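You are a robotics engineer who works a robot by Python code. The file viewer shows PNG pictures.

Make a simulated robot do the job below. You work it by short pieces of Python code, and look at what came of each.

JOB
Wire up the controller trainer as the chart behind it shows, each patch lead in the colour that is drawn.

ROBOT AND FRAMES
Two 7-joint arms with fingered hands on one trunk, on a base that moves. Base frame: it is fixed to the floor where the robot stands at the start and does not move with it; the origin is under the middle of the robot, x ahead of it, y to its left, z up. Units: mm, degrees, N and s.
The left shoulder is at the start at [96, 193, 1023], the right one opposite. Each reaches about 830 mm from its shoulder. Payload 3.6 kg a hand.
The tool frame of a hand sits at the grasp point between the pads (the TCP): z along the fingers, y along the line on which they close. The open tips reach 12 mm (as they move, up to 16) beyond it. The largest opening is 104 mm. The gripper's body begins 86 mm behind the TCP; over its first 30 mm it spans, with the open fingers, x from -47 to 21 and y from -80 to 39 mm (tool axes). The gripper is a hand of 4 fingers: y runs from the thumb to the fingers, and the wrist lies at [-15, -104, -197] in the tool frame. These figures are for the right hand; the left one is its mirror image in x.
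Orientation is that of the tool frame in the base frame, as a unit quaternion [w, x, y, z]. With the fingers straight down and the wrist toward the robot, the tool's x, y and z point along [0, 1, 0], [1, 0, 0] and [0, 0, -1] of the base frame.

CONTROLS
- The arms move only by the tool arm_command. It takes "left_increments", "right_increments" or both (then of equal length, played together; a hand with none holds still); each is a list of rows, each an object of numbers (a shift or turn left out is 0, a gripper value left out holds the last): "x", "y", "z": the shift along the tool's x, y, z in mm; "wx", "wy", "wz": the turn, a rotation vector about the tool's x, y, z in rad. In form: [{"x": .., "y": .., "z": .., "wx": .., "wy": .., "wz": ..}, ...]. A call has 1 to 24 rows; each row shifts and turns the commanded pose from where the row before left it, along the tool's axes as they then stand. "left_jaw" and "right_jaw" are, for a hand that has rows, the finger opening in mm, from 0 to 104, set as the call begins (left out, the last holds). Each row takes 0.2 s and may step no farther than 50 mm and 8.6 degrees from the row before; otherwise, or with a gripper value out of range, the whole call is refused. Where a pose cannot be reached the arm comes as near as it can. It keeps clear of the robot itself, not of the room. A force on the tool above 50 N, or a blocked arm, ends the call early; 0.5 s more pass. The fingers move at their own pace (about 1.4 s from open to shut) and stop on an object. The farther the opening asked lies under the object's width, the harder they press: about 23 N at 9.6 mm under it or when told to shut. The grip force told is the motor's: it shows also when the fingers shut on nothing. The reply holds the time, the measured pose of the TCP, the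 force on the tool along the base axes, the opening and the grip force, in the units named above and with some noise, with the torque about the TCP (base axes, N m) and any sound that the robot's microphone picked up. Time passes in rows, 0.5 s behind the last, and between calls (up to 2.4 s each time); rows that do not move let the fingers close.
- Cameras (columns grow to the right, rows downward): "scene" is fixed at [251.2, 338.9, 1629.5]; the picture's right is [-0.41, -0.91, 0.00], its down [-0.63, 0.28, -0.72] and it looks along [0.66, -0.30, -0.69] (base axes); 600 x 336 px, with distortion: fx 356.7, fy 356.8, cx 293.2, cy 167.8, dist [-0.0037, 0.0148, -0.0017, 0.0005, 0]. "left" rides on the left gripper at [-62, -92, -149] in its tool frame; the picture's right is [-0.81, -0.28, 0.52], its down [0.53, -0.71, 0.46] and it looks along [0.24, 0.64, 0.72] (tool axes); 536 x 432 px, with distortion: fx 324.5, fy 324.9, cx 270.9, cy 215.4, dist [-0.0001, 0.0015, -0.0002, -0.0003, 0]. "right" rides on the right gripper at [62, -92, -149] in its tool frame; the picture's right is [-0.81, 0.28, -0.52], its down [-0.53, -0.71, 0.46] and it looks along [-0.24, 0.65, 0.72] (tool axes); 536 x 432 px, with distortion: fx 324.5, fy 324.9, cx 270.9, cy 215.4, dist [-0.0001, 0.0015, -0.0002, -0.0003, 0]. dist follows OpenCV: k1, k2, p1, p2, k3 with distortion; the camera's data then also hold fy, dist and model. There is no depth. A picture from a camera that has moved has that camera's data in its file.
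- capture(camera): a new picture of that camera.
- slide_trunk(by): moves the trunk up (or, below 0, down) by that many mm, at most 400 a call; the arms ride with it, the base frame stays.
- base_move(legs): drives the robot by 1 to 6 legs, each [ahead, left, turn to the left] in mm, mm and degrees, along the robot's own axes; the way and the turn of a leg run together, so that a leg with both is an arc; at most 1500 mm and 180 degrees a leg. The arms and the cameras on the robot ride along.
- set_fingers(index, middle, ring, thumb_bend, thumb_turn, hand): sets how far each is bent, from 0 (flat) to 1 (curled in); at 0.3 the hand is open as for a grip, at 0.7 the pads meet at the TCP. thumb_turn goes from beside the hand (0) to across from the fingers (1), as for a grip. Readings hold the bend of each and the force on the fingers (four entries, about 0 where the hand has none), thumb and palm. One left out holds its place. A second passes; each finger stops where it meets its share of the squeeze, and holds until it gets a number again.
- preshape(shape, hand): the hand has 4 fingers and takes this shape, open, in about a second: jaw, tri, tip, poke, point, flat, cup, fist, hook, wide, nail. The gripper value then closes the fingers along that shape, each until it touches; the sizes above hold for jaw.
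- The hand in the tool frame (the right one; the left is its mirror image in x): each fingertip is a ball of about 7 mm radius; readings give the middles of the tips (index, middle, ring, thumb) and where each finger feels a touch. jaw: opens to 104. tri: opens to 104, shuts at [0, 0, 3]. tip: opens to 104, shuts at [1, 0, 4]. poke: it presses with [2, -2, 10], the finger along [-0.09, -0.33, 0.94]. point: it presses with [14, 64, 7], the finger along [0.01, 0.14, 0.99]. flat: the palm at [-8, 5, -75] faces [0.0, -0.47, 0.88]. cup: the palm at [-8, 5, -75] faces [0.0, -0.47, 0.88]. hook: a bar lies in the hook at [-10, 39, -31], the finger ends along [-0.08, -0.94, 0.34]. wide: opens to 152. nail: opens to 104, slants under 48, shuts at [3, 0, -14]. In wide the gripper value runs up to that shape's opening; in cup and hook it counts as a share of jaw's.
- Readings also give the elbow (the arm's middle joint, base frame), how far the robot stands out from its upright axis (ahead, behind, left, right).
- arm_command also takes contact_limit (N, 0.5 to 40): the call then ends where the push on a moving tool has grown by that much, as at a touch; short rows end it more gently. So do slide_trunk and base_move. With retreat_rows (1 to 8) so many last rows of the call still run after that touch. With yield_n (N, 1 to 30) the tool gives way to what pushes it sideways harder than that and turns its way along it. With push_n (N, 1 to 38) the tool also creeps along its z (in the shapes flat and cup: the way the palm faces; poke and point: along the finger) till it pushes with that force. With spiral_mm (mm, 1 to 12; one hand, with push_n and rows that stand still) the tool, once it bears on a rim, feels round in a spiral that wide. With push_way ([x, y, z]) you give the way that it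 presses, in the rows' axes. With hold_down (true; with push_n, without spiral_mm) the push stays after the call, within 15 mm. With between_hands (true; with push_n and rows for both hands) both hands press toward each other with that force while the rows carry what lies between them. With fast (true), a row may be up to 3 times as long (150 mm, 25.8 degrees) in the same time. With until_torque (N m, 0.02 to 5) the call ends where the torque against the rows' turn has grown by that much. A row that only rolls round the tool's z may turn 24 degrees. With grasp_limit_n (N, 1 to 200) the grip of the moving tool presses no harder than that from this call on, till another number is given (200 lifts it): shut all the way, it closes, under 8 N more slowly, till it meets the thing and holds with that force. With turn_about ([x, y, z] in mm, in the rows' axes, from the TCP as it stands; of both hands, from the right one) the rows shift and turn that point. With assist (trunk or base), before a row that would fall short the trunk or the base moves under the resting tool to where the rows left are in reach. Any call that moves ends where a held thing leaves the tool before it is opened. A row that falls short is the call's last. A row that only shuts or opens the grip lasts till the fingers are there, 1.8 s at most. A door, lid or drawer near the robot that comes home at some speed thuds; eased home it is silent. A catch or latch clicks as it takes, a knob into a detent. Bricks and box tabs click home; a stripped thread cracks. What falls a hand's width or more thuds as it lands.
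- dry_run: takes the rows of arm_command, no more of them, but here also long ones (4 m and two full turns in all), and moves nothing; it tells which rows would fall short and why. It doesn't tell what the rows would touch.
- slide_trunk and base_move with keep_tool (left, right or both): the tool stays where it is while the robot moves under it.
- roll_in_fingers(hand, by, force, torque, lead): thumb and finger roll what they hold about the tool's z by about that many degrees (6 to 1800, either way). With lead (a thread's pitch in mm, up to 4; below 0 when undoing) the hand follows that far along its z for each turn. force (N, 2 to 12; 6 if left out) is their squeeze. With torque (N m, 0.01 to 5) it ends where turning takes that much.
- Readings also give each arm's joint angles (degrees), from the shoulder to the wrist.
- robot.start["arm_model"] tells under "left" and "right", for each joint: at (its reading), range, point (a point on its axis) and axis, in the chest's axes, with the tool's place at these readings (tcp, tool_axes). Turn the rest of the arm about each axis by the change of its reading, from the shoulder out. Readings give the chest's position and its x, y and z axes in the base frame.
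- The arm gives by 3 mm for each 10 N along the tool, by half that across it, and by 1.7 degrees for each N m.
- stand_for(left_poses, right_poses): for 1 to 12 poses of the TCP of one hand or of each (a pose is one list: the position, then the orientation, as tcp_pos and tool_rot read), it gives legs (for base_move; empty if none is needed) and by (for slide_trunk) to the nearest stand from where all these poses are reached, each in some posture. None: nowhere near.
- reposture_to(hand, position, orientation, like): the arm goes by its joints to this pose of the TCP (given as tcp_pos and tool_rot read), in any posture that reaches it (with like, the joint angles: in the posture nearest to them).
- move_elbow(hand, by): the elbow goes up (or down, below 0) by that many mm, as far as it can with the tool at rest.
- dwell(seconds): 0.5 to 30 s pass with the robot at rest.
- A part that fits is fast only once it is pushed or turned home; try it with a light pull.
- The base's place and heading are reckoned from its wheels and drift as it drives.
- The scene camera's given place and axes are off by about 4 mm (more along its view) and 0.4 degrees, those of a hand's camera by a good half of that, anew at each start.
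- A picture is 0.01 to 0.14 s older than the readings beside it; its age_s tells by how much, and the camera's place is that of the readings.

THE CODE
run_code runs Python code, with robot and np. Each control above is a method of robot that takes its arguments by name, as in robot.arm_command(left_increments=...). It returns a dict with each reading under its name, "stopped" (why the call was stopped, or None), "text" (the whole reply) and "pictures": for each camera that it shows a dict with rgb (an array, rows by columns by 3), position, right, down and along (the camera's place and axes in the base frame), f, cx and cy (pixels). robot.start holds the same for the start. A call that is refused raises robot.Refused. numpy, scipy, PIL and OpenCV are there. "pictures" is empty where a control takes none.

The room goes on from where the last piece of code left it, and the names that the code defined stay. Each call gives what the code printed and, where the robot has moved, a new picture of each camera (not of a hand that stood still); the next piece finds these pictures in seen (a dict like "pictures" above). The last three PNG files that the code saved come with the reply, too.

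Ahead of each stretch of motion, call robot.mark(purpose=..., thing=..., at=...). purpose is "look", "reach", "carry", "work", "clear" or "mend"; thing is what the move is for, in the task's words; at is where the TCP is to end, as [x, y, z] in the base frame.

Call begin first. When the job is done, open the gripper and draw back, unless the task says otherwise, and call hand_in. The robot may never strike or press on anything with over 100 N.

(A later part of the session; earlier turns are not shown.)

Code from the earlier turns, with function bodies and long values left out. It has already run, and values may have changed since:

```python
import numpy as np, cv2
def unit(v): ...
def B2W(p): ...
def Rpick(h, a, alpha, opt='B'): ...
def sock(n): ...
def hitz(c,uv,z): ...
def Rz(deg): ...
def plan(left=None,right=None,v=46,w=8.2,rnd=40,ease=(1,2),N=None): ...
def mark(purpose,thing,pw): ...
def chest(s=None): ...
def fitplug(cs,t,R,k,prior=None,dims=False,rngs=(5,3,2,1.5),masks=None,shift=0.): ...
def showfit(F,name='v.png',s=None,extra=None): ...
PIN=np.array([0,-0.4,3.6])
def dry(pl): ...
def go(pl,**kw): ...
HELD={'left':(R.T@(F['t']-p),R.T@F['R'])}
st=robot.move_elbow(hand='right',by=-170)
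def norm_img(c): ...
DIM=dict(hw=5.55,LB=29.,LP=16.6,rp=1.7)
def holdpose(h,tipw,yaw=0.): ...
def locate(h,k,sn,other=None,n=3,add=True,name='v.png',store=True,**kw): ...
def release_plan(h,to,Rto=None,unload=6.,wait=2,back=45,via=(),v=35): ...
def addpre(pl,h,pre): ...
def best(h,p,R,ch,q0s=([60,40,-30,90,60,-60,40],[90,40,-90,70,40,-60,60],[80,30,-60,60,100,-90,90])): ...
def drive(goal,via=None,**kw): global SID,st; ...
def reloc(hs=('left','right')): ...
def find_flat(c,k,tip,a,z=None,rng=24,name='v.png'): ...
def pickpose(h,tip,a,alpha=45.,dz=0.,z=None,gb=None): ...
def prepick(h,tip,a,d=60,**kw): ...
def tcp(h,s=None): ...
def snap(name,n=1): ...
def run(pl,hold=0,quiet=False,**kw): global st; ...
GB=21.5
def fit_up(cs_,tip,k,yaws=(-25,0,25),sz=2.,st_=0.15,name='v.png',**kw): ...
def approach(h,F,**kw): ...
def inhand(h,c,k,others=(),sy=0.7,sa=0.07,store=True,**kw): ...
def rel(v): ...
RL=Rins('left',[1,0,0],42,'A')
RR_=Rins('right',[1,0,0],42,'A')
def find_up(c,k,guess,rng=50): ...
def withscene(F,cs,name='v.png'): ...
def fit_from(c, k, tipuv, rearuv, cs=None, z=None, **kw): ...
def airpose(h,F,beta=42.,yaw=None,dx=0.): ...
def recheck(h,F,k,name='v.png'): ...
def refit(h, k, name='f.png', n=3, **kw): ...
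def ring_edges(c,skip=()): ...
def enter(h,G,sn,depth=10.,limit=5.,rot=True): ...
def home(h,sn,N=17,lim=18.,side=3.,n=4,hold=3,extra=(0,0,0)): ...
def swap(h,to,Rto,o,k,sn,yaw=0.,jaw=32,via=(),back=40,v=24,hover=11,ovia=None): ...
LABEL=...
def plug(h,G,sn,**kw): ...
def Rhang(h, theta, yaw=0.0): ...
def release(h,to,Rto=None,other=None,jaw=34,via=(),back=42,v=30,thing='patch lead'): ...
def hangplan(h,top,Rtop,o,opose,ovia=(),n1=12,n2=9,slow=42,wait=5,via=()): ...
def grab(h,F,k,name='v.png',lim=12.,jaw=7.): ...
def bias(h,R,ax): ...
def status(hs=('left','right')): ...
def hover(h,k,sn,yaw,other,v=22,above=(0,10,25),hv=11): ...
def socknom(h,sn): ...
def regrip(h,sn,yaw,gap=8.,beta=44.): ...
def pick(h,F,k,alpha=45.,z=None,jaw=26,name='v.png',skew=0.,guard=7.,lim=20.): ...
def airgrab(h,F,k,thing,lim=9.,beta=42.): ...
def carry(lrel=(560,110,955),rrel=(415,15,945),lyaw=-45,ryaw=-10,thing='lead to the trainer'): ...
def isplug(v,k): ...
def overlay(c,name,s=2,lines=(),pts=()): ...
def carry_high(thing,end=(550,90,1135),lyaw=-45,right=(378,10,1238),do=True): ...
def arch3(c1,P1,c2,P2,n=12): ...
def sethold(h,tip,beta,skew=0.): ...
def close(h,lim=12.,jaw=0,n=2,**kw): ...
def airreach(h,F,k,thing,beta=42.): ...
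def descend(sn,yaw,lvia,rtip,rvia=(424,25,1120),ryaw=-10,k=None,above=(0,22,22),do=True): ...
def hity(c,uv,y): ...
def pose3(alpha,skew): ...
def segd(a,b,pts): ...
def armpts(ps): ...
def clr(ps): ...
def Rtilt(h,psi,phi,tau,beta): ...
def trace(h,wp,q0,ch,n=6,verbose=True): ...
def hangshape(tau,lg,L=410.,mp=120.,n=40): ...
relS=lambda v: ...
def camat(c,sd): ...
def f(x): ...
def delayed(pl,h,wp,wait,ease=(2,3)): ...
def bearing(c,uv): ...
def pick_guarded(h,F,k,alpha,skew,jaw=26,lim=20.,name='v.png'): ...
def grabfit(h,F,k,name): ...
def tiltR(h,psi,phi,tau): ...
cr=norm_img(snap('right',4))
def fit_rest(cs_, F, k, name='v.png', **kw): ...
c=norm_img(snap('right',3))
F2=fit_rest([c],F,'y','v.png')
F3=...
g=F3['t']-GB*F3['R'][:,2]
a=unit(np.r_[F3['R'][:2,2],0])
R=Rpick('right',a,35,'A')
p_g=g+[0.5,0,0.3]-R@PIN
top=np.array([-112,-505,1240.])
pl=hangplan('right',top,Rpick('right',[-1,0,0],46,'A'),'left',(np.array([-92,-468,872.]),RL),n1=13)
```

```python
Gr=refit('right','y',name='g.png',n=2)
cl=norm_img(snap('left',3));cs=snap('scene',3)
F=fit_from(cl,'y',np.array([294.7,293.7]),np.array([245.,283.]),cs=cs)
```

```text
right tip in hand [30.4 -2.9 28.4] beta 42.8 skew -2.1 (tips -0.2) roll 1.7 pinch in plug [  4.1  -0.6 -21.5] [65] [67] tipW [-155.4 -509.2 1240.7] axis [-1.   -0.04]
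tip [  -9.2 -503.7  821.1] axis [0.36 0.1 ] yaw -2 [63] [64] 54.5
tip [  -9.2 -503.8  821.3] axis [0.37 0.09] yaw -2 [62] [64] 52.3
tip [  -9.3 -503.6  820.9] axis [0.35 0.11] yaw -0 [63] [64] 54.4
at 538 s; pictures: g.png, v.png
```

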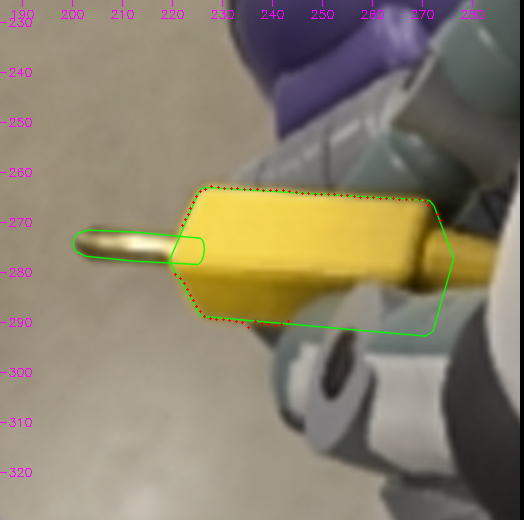

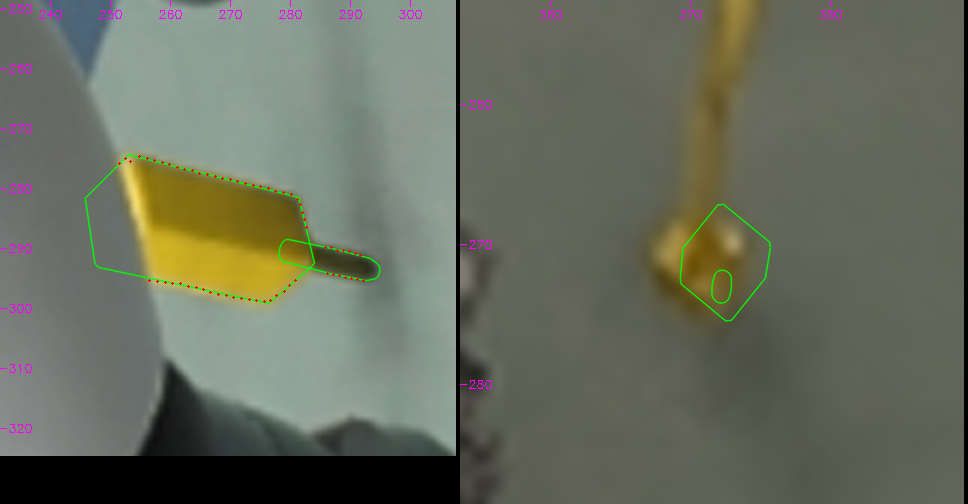

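```python
G=airreach('left',F,'y','yellow patch lead',beta=41.)
```

```text
left p [ -26.  -505.4  855.5] err [ 0.9  1.7 -2.3] 0.6 F [-0.5 -0.4 -0.3] w 42.8 g 0.1 q [ 46  33 -74 114 -17 -43 -18] t 539.7
tip [ -11.  -502.6  820.9] axis [0.37 0.06] yaw -4 [121, 58] [121, 65] want-have [-2.  -1.2  3.1]
off [-1.7 -0.1 -3.7]
at 540 s; pictures: scene, left, r.png
```

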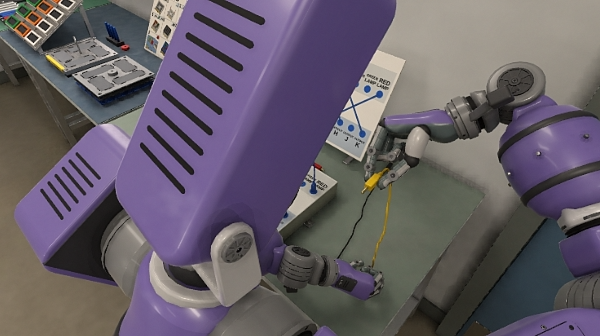

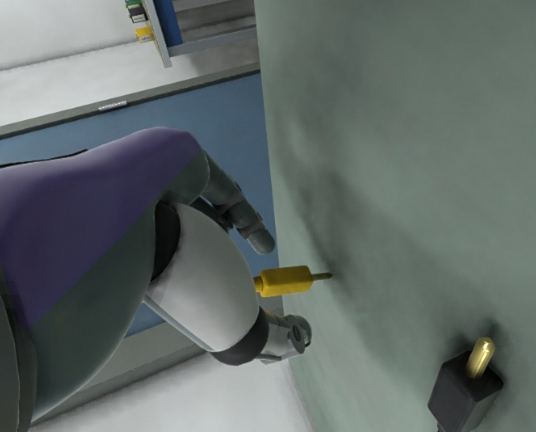

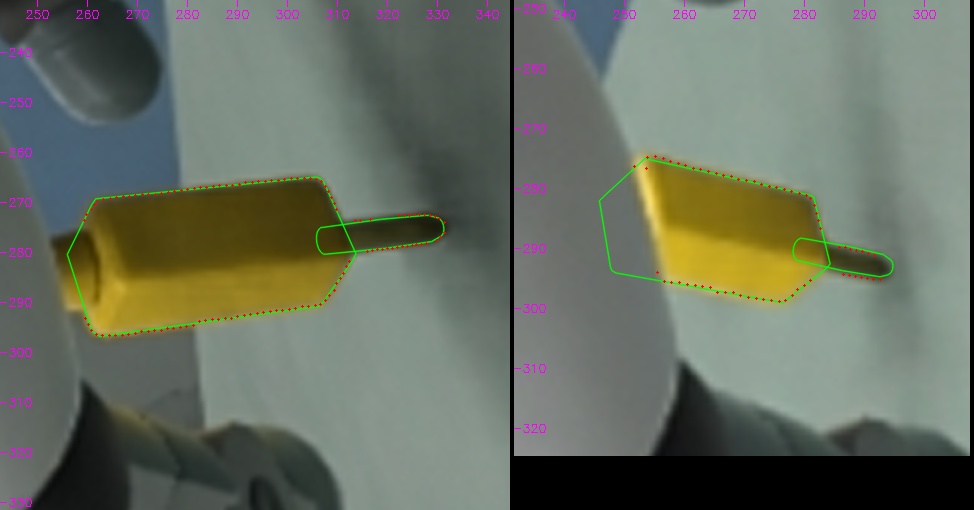

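```python
G=grab('left',G,'y',lim=9,jaw=0);status()
if st['left_grasp_force']>6 and abs(G['pinch'][0])<3.5:
    print(carry_high('yellow lead to the trainer',do=False))
```

```text
close None w 8.2 g 8.9 tips [-1.1, 10.7, 4.0] [0.3, -10.5, 3.0] [0.67, 0.97, 0.99, 0.67, 1.0] [7.7, 0.0, 0.0, 0.0, 7.6, 0.1] t 542.2
left tip in hand [-24.4   0.   30.5] beta 42.6 skew -0.4 (tips 4.1) roll 1.1 pinch in plug [ -0.6  -0.2 -19.5] [91] [92] tipW [ -11.3 -500.7  819.3] axis [0.32 0.11]
left w 8.2 g 8.9 [-1.1, 10.7, 4.0] [0.3, -10.5, 3.0] touch [[-0.8, 7.4, 3.6], [-0.2, -5.2, 2.9]]
right w 7.2 g 8.9 [1.8, 8.5, 3.5] [0.3, -14.2, 3.6] touch [[1.3, 4.4, 4.1], [0.9, -7.4, 3.3]]
N 17 [  85.7 -389.4 1174. ]
True
at 542 s; pictures: scene, left, v.png
```

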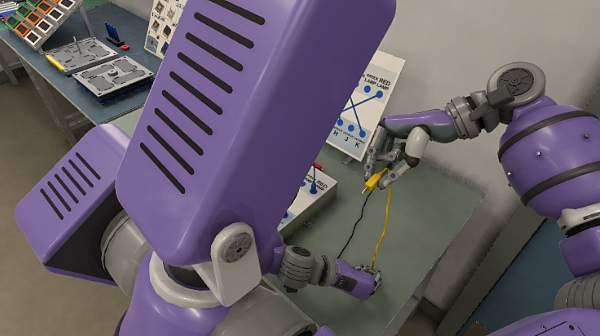

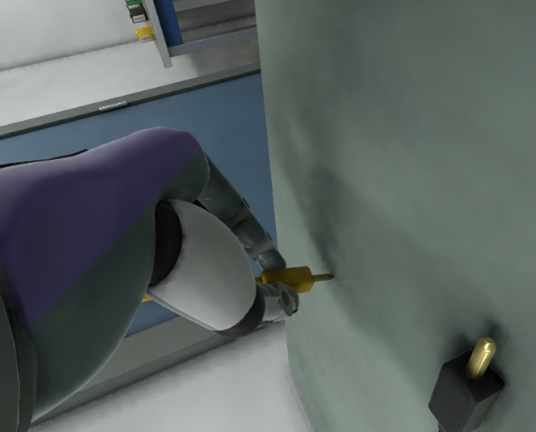

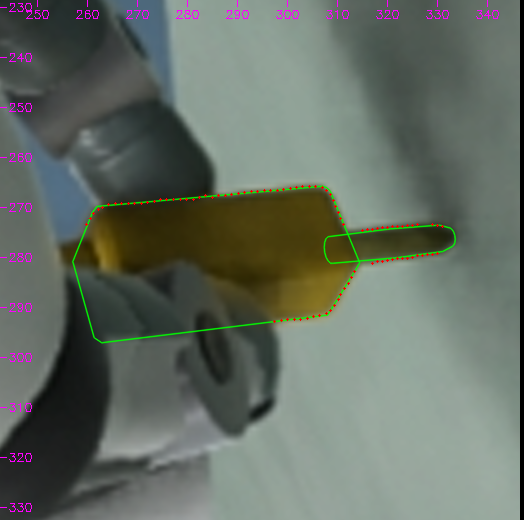

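```python
ok=carry_high('yellow lead to the trainer');print(ok,B2W(np.array(st['left_elbow'])).round(),B2W(np.array(st['right_elbow'])).round())
G=refit('left','y',name='f.png');G=refit('right','y',name='g.png')
```

```text
N 17 [  85.7 -389.4 1174. ]
left p [  83.4 -391.4 1177.2] err [-2.3 -2.   3.2] 0.5 F [ 0.3 -0.1  0. ] w 8.2 g 9.4 q [ 103   42  -61   81  124  -79 -109] t 546.1
right p [ -85.2 -468.8 1237.1] err [-0.1  1.6 -0.9] 0.4 F [0.  0.1 0.2] w 7.2 g 8.9 q [133  42 -77 135  82 -63   1] t 546.1
left w 8.2 g 9.4 [-1.1, 10.7, 4.0] [0.3, -10.5, 3.0] touch [[-1.5, 6.4, 4.4], [0.7, -6.6, 3.1]]
right w 7.2 g 8.9 [1.8, 8.5, 3.5] [0.3, -14.2, 3.6] touch [[1.2, 3.9, 4.8], [0.3, -8.0, 3.6]]
True [-162.  -97. 1223.] [-188. -859. 1351.]
left tip in hand [-25.7  -0.5  30.1] beta 44.2 skew -0.3 (tips 4.2) roll -5.7 pinch in plug [ -0.4   0.3 -20.1] [94] [105] tipW [  84.4 -391.4 1135.9] axis [-0.01  0.02]
right tip in hand [28.7 -3.1 30.1] beta 39.7 skew -2.1 (tips 0.1) roll 2.5 pinch in plug [  4.4  -1.  -21.5] [100] [105] tipW [ -87.6 -473.  1196.9] axis [-0.   -0.04]
at 546 s; pictures: scene, right, left, f.png, g.png
```

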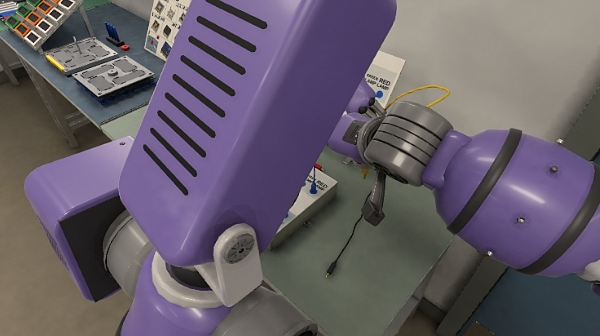

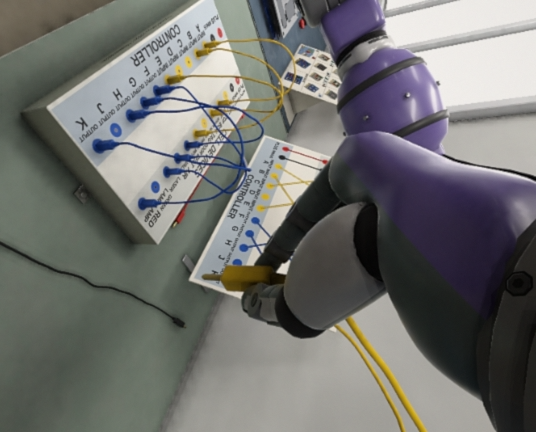

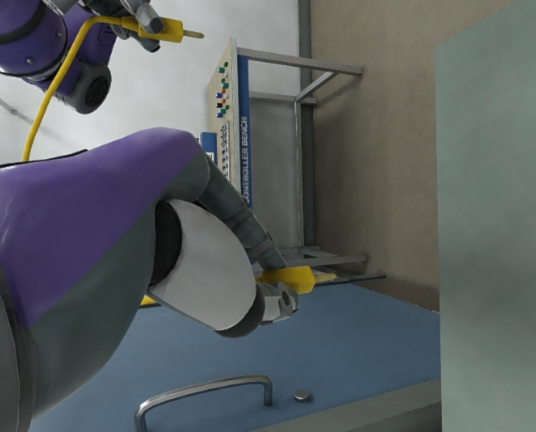

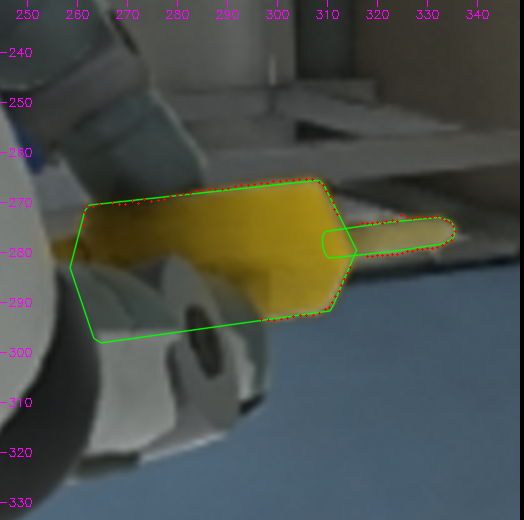

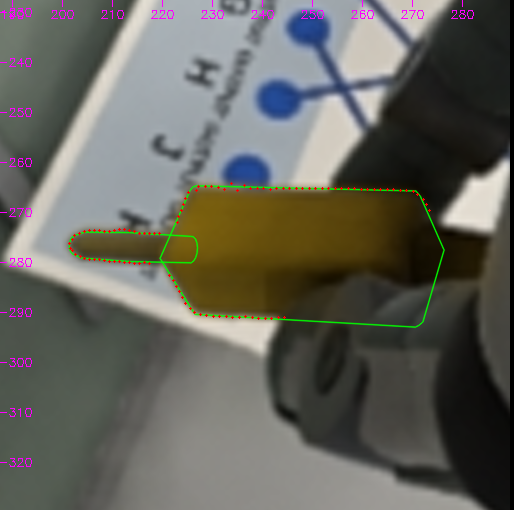

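```python
print(LABEL['T2'],LABEL['B4'])
mark('carry','yellow lead to socket '+LABEL['T2'],holdpose('left',sock('T2')+[0,0,11],yaw=-45)[0])
drive([-526,135,0]);reloc();status();print(tcp('left')[0].round(),tcp('right')[0].round())
```

```text
START KEY INPUT C
drive None [-525.8  140.2   -0.3] t 552.2 []
left (5, array([-1.1, -5.4, -0.8,  0.9, -0.4,  3.2]), np.float64(0.39))
right (5, array([ 0.9, -6.2, -0.5,  1.6, -1.5,  4.4]), np.float64(0.06))
{16: array([1025.3 ,  132.65,  -72.85])} chi [1.6, 1.2]
base [-525.5  133.1   -0. ]
left w 8.0 g 9.0 [-1.1, 10.7, 4.0] [0.3, -10.5, 3.0] touch [[-0.9, 6.7, 3.5], [-0.5, -5.1, 2.4]]
right w 7.2 g 9.4 [1.8, 8.5, 3.5] [0.3, -14.2, 3.6] touch [[0.6, 4.4, 4.2], [0.9, -7.6, 2.1]]
[  21.  218. 1177.] [-149.  138. 1238.]
at 552 s; pictures: scene, right, left
```

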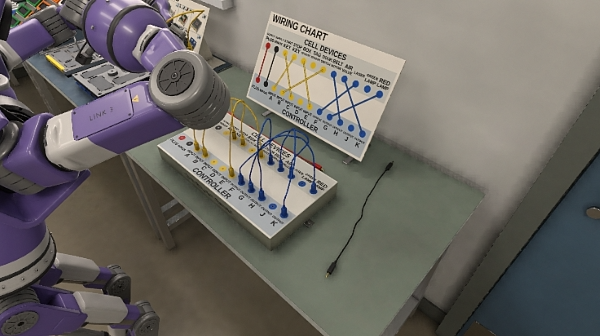

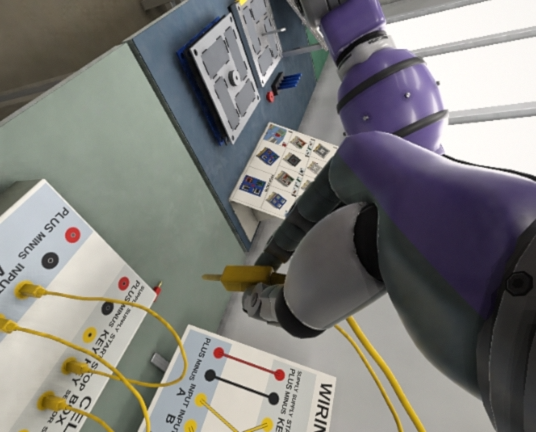

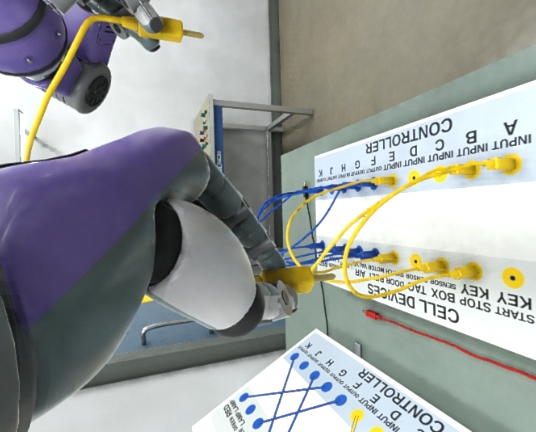

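```python
cr=norm_img(snap('right',3));cl=norm_img(snap('left',3))
arch3(cr,[(45,292),(80,298),(120,301),(150,310),(172,328),(184,352),(184,372),(170,384),(145,385),(115,377),(90,371)],cl,[(488,165),(460,169),(430,178),(400,192),(372,210),(352,235),(346,260),(347,280),(355,293),(375,296),(410,286),(450,274)],n=11)
print('carried');arch3(cr,[(350,320),(375,352),(400,388),(425,430)],cl,[(130,24),(105,20),(88,26),(76,45),(62,72),(46,105),(35,132),(27,160)],n=4)
```

```text
[ 45. 292.] [(0, [-58.0, 154.0, 915.0])]
[ 73. 297.] [(26, [-52.0, 156.0, 957.0])]
[101. 300.] [(48, [-45.0, 161.0, 991.0]), (49, [-45.0, 161.0, 992.0])]
[129. 304.] [(72, [-36.0, 165.0, 1023.0]), (73, [-36.0, 165.0, 1024.0])]
[155. 314.] [(103, [-23.0, 163.0, 1053.0])]
[175. 333.] [(138, [-2.0, 154.0, 1073.0]), (264, [48.0, 172.0, 1032.0]), (265, [48.0, 172.0, 1032.0])]
[184. 359.] [(173, [28.0, 138.0, 1077.0]), (174, [29.0, 138.0, 1077.0]), (226, [61.0, 147.0, 1053.0])]
[172. 382.] [(187, [46.0, 117.0, 1062.0]), (214, [66.0, 121.0, 1047.0])]
[145. 385.] [(160, [21.0, 103.0, 1049.0]), (239, [71.0, 111.0, 1007.0])]
[117. 378.] [(135, [-1.0, 99.0, 1030.0]), (269, [66.0, 111.0, 965.0])]
[ 90. 371.] [(114, [-18.0, 95.0, 1008.0]), (297, [61.0, 109.0, 920.0]), (298, [61.0, 109.0, 919.0])]
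carried
[350. 320.] [(110, [-129.0, 130.0, 1283.0])]
[377. 355.] [(172, [-107.0, 122.0, 1295.0])]
[402. 392.] [(233, [-84.0, 113.0, 1307.0]), (234, [-84.0, 113.0, 1307.0])]
[425. 430.] [(298, [-58.0, 103.0, 1319.0]), (299, [-58.0, 103.0, 1319.0])]
at 552 s; pictures: none, as the robot has not moved
```

```python
G=descend('T2',-55,[(36,255,1095),(50,240,990)],(-104,132,950),rvia=(426,15,1120))
```

```text
left tip in hand [-25.    0.2  31.7] beta 44.0 skew -1.4 (tips 3.2) roll 1.3 pinch in plug [ -1.9  -0.9 -20.7] [67] [70] tipW [  22.8  215.1 1136.9] axis [0.   0.03]
right tip in hand [28.3 -2.8 30.8] beta 39.0 skew -1.8 (tips 0.3) roll -0.8 pinch in plug [  4.1  -1.4 -21.7] [100] [103] tipW [-151.6  135.2 1196.5] axis [ 0.01 -0.04]
N 14
left p [ 57.6 156.5 930. ] err [-1.  -1.5 -1.2] 0.2 F [0.3 0.3 0. ] w 7.9 g 9.0 q [  85   21  -65   47  119  -78 -146] t 555.6
right p [-99.8 135.4 991.3] err [ 1.4  2.5 -0.5] 0.2 F [-0.4 -0.5  0.6] w 7.2 g 9.0 q [ 98  40 -98 134  23 -59  19] t 555.6
left w 7.9 g 9.0 [-1.1, 10.7, 4.0] [0.4, -9.5, 3.1] touch [[-1.3, 7.3, 3.9], [-0.7, -4.7, 3.2]]
right w 7.2 g 9.0 [1.8, 8.5, 3.5] [0.3, -14.2, 3.6] touch [[1.3, 4.1, 4.0], [0.4, -7.7, 3.3]]
left tip in hand [-25.3  -0.3  30.6] beta 45.8 skew -2.0 (tips 2.8) roll -0.9 pinch in plug [ -1.9  -0.5 -20.2] [70, 32] [71, 34] tipW [ 58.8 154.6 891.3] axis [-0.01  0.04]
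  rings 6 own ring seen True rms 0.15 socket shift [ 0.3 -0.7  0.4] tip-socket [-1.55  1.33 10.87] tilt 2.1
at 556 s; pictures: scene, right, left, v.png
```

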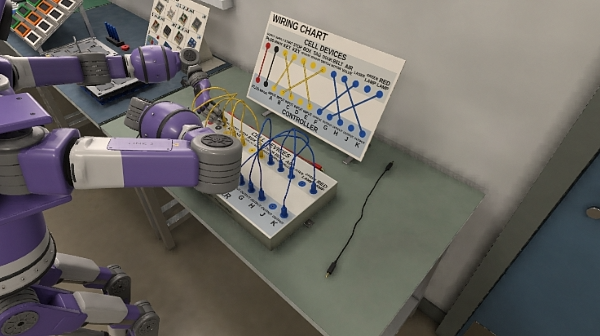

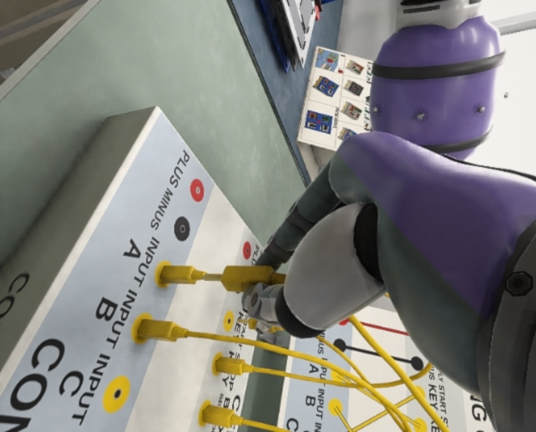

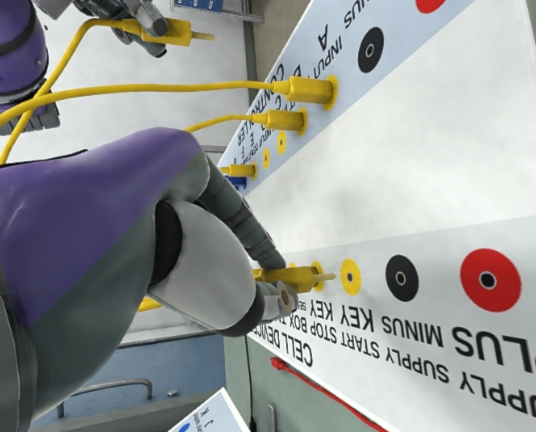

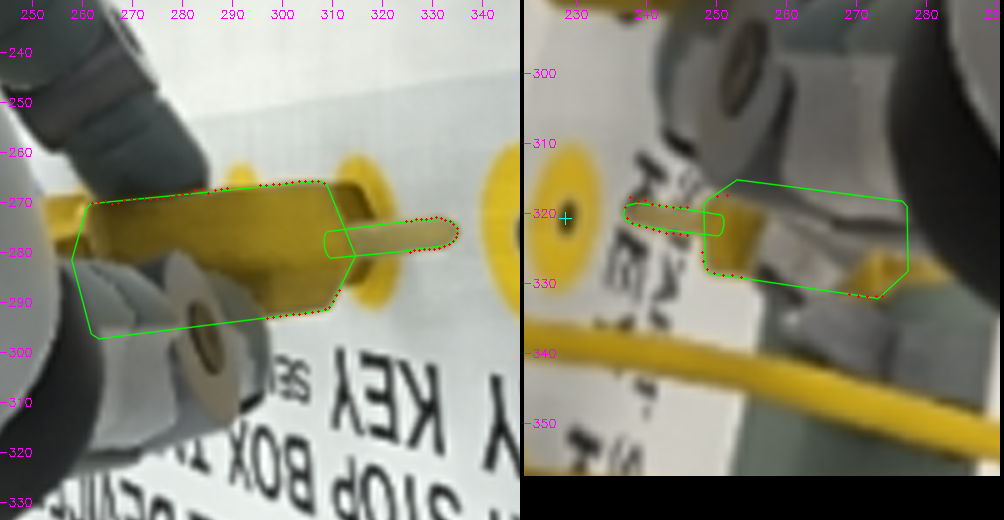

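```python
HELD['left']=(G['th'],G['Rh'])
ok=plug('left',G,'T2');print(ok);status()
```

```text
tip now [ 1.3  0.4 -8.5] F [-0.2 -0.4  2.8] w 7.5 8.9 [-1.1, 10.7, 4.0] [0.9, -9.5, 3.2] t 557.3
None ['heard: snap']
moved [  1.1  -1.1 -10.3] turn 0.5 F [-4.8 -0.1 14.3] T [-0.1   0.08 -0.03] w 7.1 17.6 [-1.0, 12.4, 4.6] [0.0, -7.9, 1.8] t 559.1
True
left w 7.1 g 17.6 [-1.0, 12.4, 4.6] [0.0, -7.9, 1.8] touch [[0.2, 8.8, 4.1], [1.4, -2.5, 2.2]]
right w 7.2 g 9.2 [1.8, 8.5, 3.5] [0.3, -14.2, 3.6] touch [[1.4, 4.1, 4.1], [0.3, -8.0, 3.5]]
at 559 s; pictures: scene, left, v.png
```

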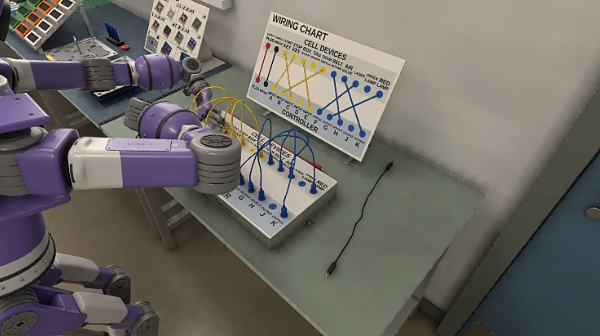

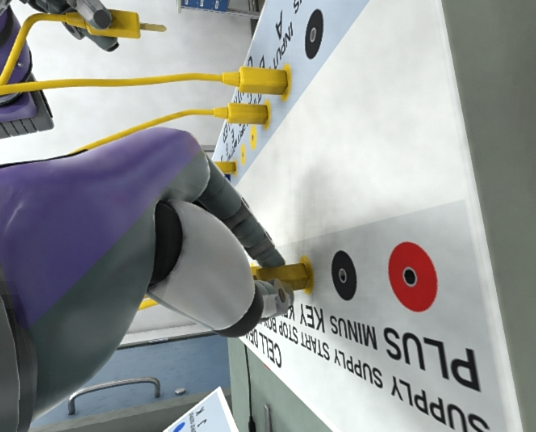

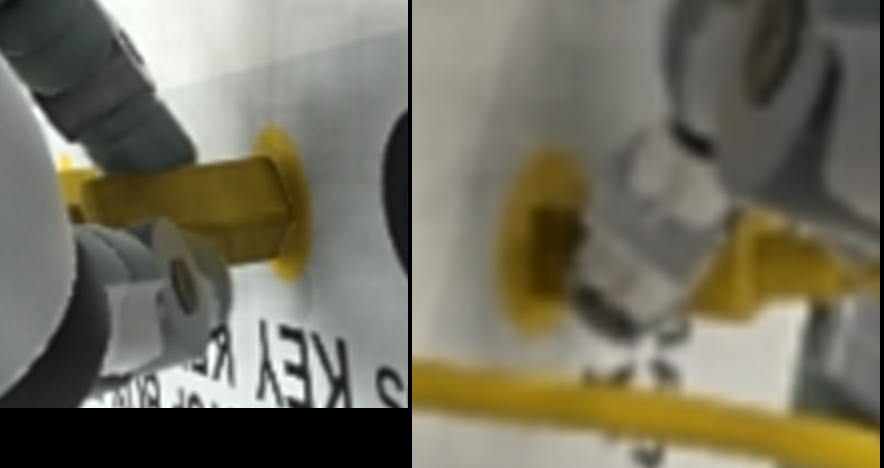

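```python
def swap2(h,to,Rto,o,k,sn,yaw=0.,jaw=30,via=(),back=40,v=24,hover=11,ovia=None):
    pre,wp=release_plan(h,to,Rto,via=via,back=back);tg=holdpose(o,sock(sn)+[0,0,hover],yaw=yaw)
    ow=(ovia(tg) if ovia else [(tg[0]+[-3,0,35],tg[1])])+[tg]
    pl=plan(**{h:wp,o:ow},v=v,rnd=25,ease=(1,3))
    if not dry(pl): raise RuntimeError('reach')
    mark('carry','lead to socket '+LABEL[sn],tg[0])
    run(addpre(pl,h,pre),hold=1,**{h+'_jaw':jaw})
    return locate(o,k,sn,other=h,store=False,rngs=(4,3,2,1.5))
Gr=inhand('right',norm_img(snap('right',3)),'y',others=[norm_img(snap('left',3))],shift=2.,store=False,rngs=(3,2,1.5));showfit(Gr,'g.png')
assert abs(Gr['th']-HELD['right'][0]).max()<4
HELD['right']=(Gr['th'],Gr['Rh'])
G=swap2('left',[85,280,945],Rz(-47)@RL,'right','y','B4',yaw=8,ovia=lambda tg:[(tg[0]+[-42,8,52],tg[1]),(tg[0]+[-4,-1,22],tg[1])]);status()
```

```text
right tip in hand [27.2 -3.9 31.2] beta 41.1 skew -3.8 (tips -1.5) roll -0.2 pinch in plug [  1.5  -1.4 -21.4] [87, 123] [93, 129] tipW [-104.4  132.   950. ] axis [-0.04 -0.03]
left p [ 86.2 280.7 945. ] err [1.2 0.7 0. ] 0.8 F [-0.7  0.5  0.7] w 30.8 g 0.0 q [  86   28  -60   40  116  -85 -149] t 561.9
right p [-57.2  68.5 931.6] err [ 3.   1.3 -1. ] 0.6 F [-1.1 -1.3  0.6] w 6.2 g 8.7 q [ 102   54 -113  118   33  -14  -10] t 561.9
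right tip in hand [27.5 -2.3 32.6] beta 39.0 skew -1.4 (tips 0.8) roll 1.8 pinch in plug [  2.2  -1.4 -22.6] [99, 43] [101, 48] tipW [-56.7  67.6 890.5] axis [0.03 0.06]
  rings 4 own ring seen True rms 0.10 socket shift [-0.  -1.1  0.5] tip-socket [3.34 2.73 9.95] tilt 3.6
left w 30.8 g 0.0 [-0.2, 21.9, 4.0] [0.4, -22.4, 2.2] touch None
right w 6.2 g 8.7 [1.8, 8.5, 3.5] [0.3, -14.2, 3.6] touch [[1.0, 3.0, 4.1], [1.0, -9.3, 3.7]]
at 562 s; pictures: scene, right, left, g.png, v.png
```

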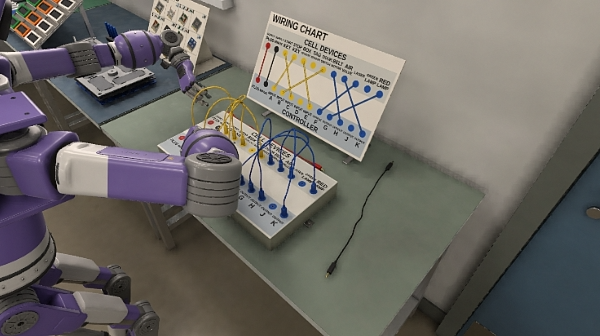

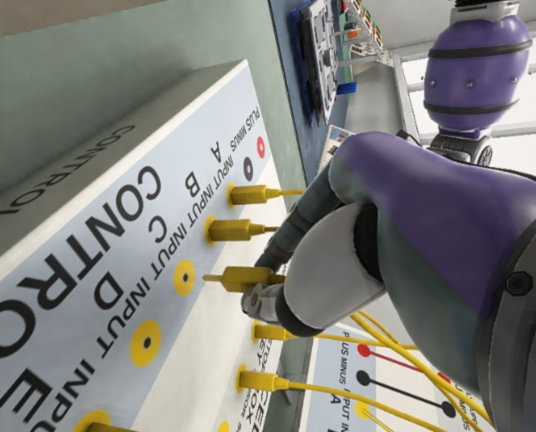

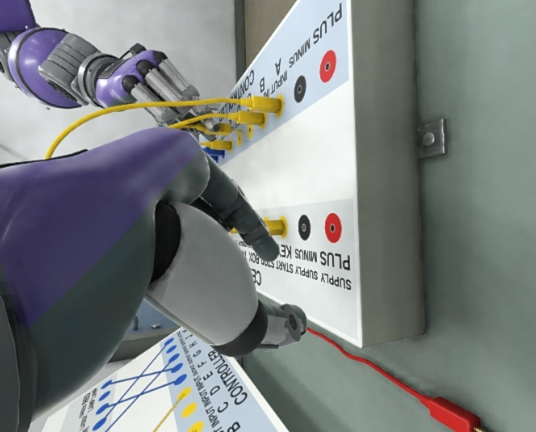

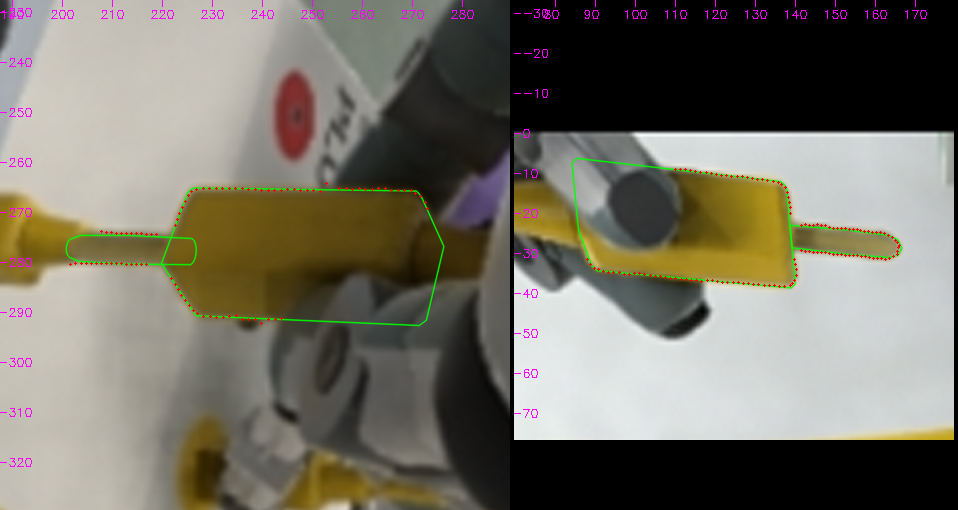

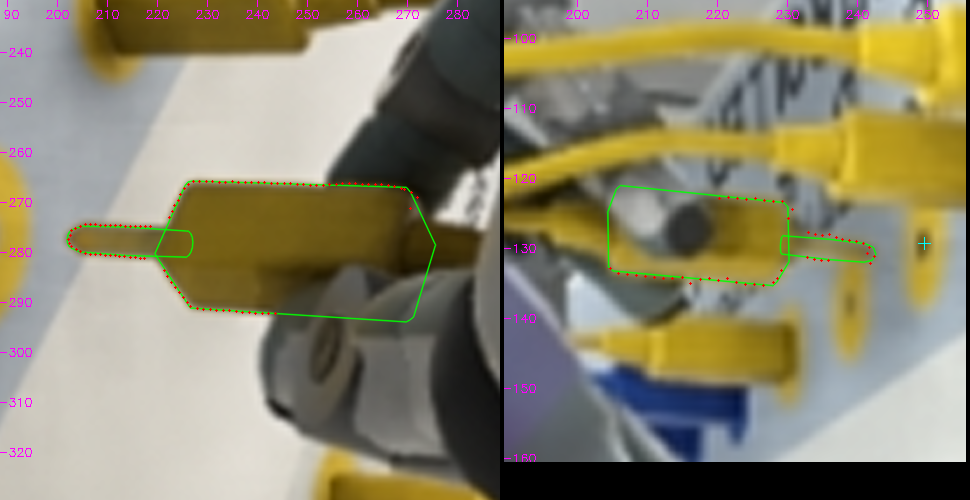

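```python
HELD['right']=(G['th'],G['Rh'])
ok=plug('right',G,'B4');print(ok);status()
```

```text
tip now [-0.3  0.6 -9. ] F [-0.9  0.3  1.4] w 6.1 18.9 [0.5, 6.7, 4.1] [-0.2, -12.9, 2.6] t 563.6
None ['heard: snap']
moved [-1.   1.  -9.7] turn 0.5 F [ 1.3  0.5 15.5] T [ 0.02 -0.07 -0.04] w 6.4 18.1 [1.3, 7.9, 4.3] [-1.0, -13.3, 1.7] t 565.2
True
left w 30.8 g 0.1 [-0.2, 21.9, 4.0] [0.4, -22.4, 2.2] touch None
right w 6.4 g 18.1 [1.3, 7.9, 4.3] [-1.0, -13.3, 1.7] touch [[1.2, 4.6, 3.9], [0.0, -7.6, 2.2]]
at 565 s; pictures: scene, right, v.png
```

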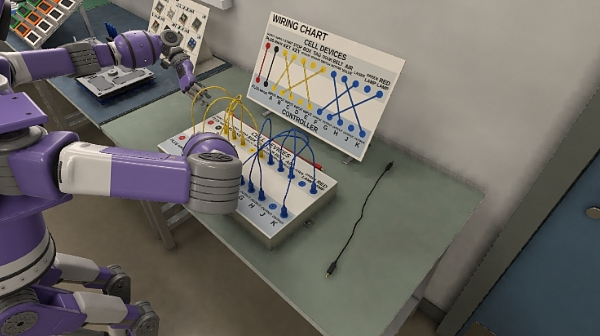

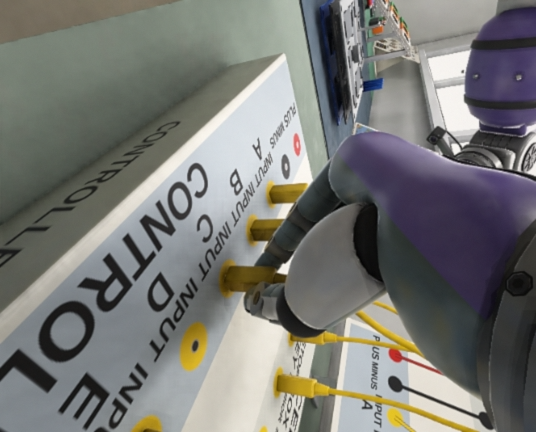

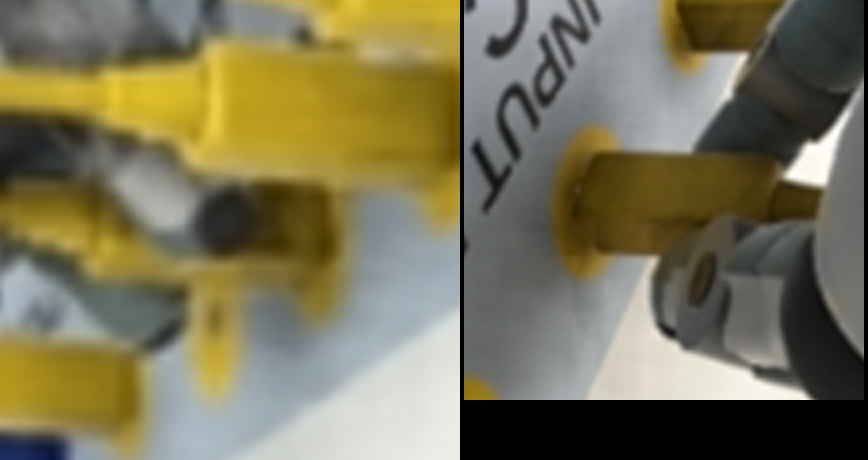

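```python
release('right',rel([398,-45,945]),RR_,jaw=24,other=[(np.array([-40,315,958.]),Rz(-40)@RL),(np.array([-160,318,940.]),Rz(-32)@RL),(rel([300,180,900]),Rz(-30)@RL)],thing='yellow lead')
assert not st['stopped']
K='k';tg=prepick('right',[-100,-426,825.5],[-1,0,0],d=42,alpha=47)
mark('reach','black patch lead',tg[0])
drive([-462,-392,0],via=[[-526,-250,0]]);reloc()
print(tcp('left')[0].round(1),tcp('right')[0].round(1))
```

```text
left p [-225.3  312.9  897.1] err [ 0.  -0.2 -2.9] 0.2 F [ 0.6  0.2 -0.4] w 30.8 g 0.1 q [  42   88  -65  130  125  -24 -139] t 568.8
right p [-126.7   86.7  941.6] err [ 0.8 -1.3 -3.4] 0.8 F [-0.   0.2  0. ] w 23.6 g 0.1 q [  88   54 -101  137   16  -44    4] t 568.8
drive None [-462.9 -398.1   -0.4] t 574.0 []
no rings
left None
right (4, array([-0.9,  8.4,  1.3,  1.1,  0.2,  5.8]), np.float64(0.26))
{17: array([1016.52,  126.12,  -73.2 ])} chi [2.2]
base [-464.2 -390.6   -0.1]
[-162.9 -211.2  897.3] [ -64.3 -439.4  942.2]
at 574 s; pictures: scene, right, left
```

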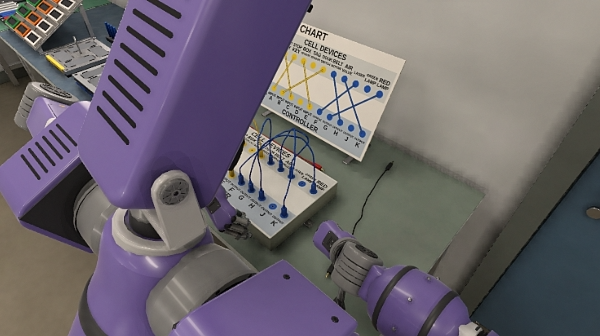

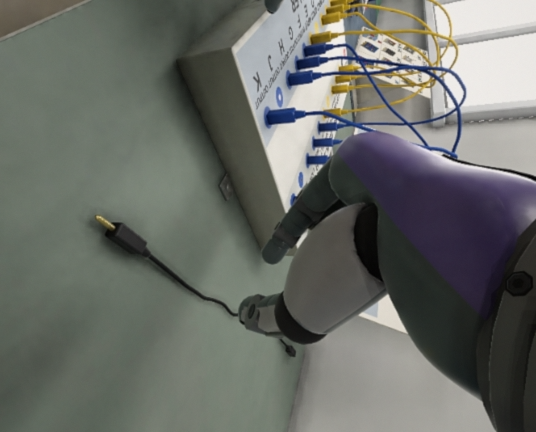

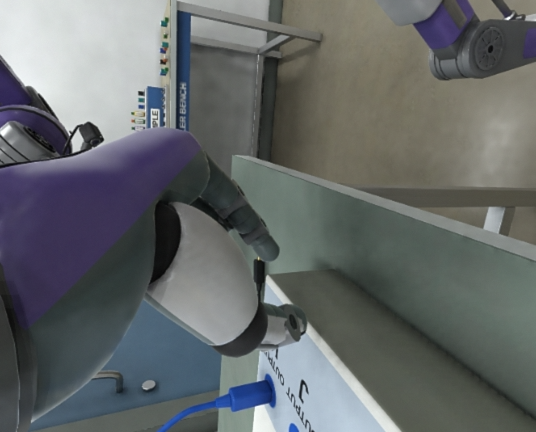

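```python
cr=norm_img(snap('right',4));t0=hitz(cr,np.array([96.,215.]),825.5);t1=hitz(cr,np.array([146.,252.]),825.5);print(t0,t1)
F=find_flat(cr,'k',t0,np.r_[unit((t0-t1)[:2]),0],rng=6,name='f.png')
for uv in[(128,236),(120,243),(135,240),(115,225),(270,250),(250,315),(150,220)]: print(uv,cr['rgb'][uv[1],uv[0]].round())
```

```text
[ -99.2  -425.95  825.5 ] [ -46.91 -414.99  825.5 ]
score 0.91 tip [ -99.5 -426.5  825.8] dir -168.7 [56] [60]
(128, 236) [48 47 48]
(120, 243) [24 25 24]
(135, 240) [48 48 48]
(115, 225) [19 17  9]
(270, 250) [42 49 45]
(250, 315) [31 35 31]
(150, 220) [120 130 117]
at 574 s; pictures: f.png
```

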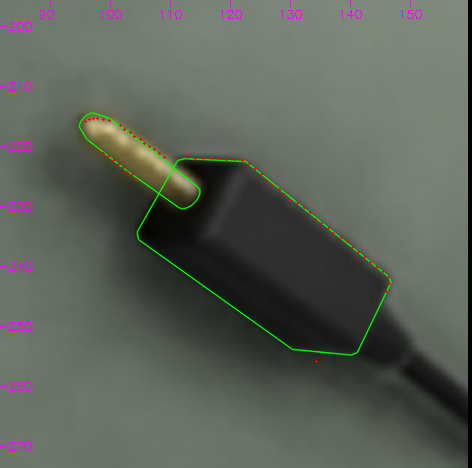

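```python
a=F['R'][:,2];tg=prepick('right',F['tip'],a,d=42,alpha=47);print(tg[0].round(1))
pk=pickpose('right',F['tip'],a,47);mark('reach','black patch lead',pk[0])
pl=plan(right=[(tg[0]+[10,-4,60],Rhang('right',35,yaw=6)),tg],v=30,ease=(1,3))
go(pl,right_jaw=27,hold=1)
c=norm_img(snap('right',4));F2=find_flat(c,'k',F['tip'],a,rng=4)
```

```text
[ -40.8 -435.5  864.7]
dry N=13: ['right hand would fall short: row 13 (row 13: the arm is stretched; short by 3.0 mm and 2.0 degrees; the last pose is in reach with the trunk moved by -100.0 mm; with assist the robot looks for a place from which the rows are in reach)']
Traceback (most recent call last):
  File "code214", line 4, in <module>
    go(pl,right_jaw=27,hold=1)
    ~~^^^^^^^^^^^^^^^^^^^^^^^^
  File "code23", line 14, in go
    if not dry(pl): raise RuntimeError('not in reach')
                    ^^^^^^^^^^^^^^^^^^^^^^^^^^^^^^^^^^
RuntimeError: not in reach
at 574 s; pictures: scene
```

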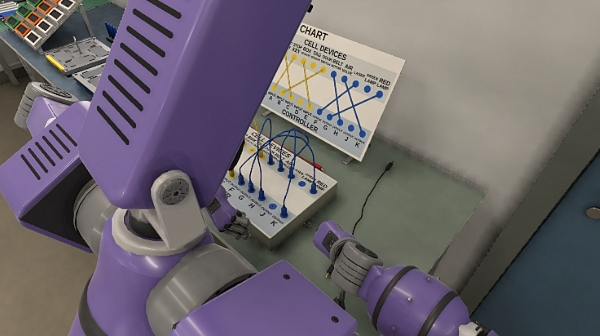

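```python
g=F['tip']-(DIM['LP']+GB)*a
for al in(47,44,42):
    for sk in(0,-4,-7):
        a2=Rz(sk)@a;t2=g+(DIM['LP']+GB)*a2;r=[best('right',*x,chest()) for x in(prepick('right',t2,a2,d=42,alpha=al),pickpose('right',t2,a2,al))]
        print(al,sk,[None if x is None else (round(x[1][3]),round(x[1][5])) for x in r])
```

```text
47 0 [None, None]
47 -4 [(18, -105), (11, -104)]
47 -7 [(29, -102), (25, -99)]
44 0 [(26, -103), (22, -101)]
44 -4 [(35, -100), (31, -97)]
44 -7 [(40, -97), (36, -95)]
42 0 [(35, -100), (31, -98)]
42 -4 [(41, -97), (37, -95)]
42 -7 [(45, -95), (41, -92)]
at 574 s; pictures: none, as the robot has not moved
```

```python
a2=Rz(-4)@a;t2=g+(DIM['LP']+GB)*a2;tg=prepick('right',t2,a2,d=42,alpha=44)
pk=pickpose('right',t2,a2,44);mark('reach','black patch lead',pk[0])
pl=plan(right=[(tg[0]+[8,-4,60],Rhang('right',37,yaw=4)),tg],v=30,ease=(1,3))
go(pl,right_jaw=27,hold=1)
c=norm_img(snap('right',4));F2=find_flat(c,'k',F['tip'],a,rng=4)
```

```text
right p [ -45.  -434.4  866.5] err [-1.1  2.9  0.9] 0.2 F [-0.1  0.   0.5] w 26.0 g 0.1 q [  89   10 -102   34  139  -92  -66] t 577.1
score 0.97 tip [-102.8 -425.7  825.6] dir -168.1 [62] [68]
at 577 s; pictures: scene, right, v.png
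```

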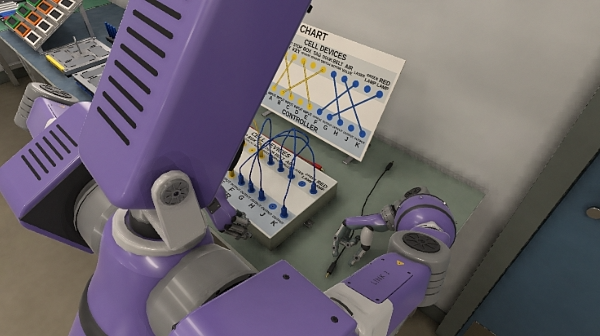

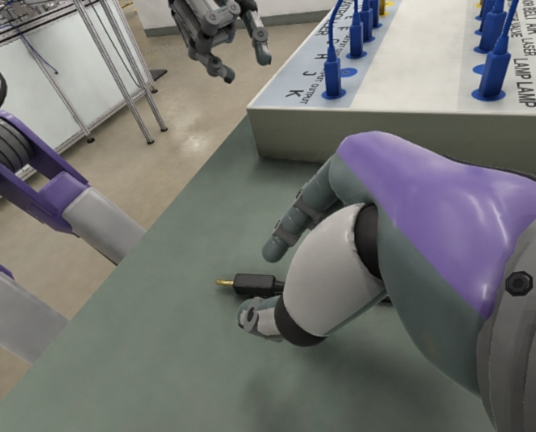

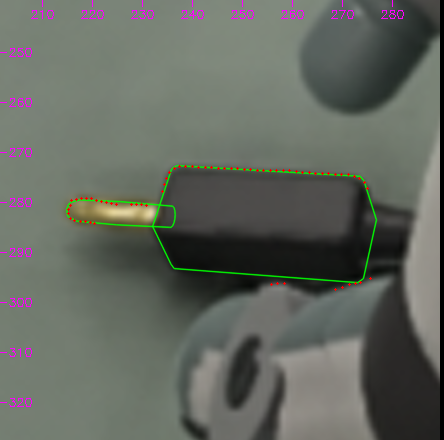

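```python
G=pick('right',F2,'k',alpha=44,jaw=27,skew=-4);status(['right'])
```

```text
right p [ -62.2 -416.   837.8] err [ 0.9  1.1 -0.8] 0.2 F [-0.6 -0.  -0.4] w 26.0 g 0.1 q [  86    8 -101   34  137  -89  -67] t 578.2
STOPPED stopped in row 4 (right hand): the force on the tool changed by as much as was asked; the 
right p [ -61.4 -416.3  832.1] err [1.6 0.7 3.5] 0.2 F [-0.2  0.2  0.1] w 28.4 g 0.0 q [  85    7 -101   33  137  -89  -67] t 579.5
touch None tips [array([ -67.3, -397.3,  829.6]), array([ -60.5, -437.1,  829.5])]
close None w 7.1 g 20.2 tips [2.4, 7.8, 4.2] [-0.9, -12.4, 1.2] [0.69, 0.98, 1.0, 0.64, 1.0] [18.7, 0.1, 0.0, 0.0, 18.7, 0.0] t 581.6
right tip in hand [23.3 -8.1 28.5] beta 43.9 skew -12.0 (tips 0.4) roll -21.0 pinch in plug [ -2.   -0.7 -18.1] [56] [61] tipW [ -97.2 -430.1  828.4] axis [-0.94 -0.34]
right w 7.1 g 20.2 [2.4, 7.8, 4.2] [-0.9, -12.4, 1.2] touch [[1.9, 4.1, 4.3], [-0.5, -8.0, 1.8]]
at 582 s; pictures: scene, right, v.png
```

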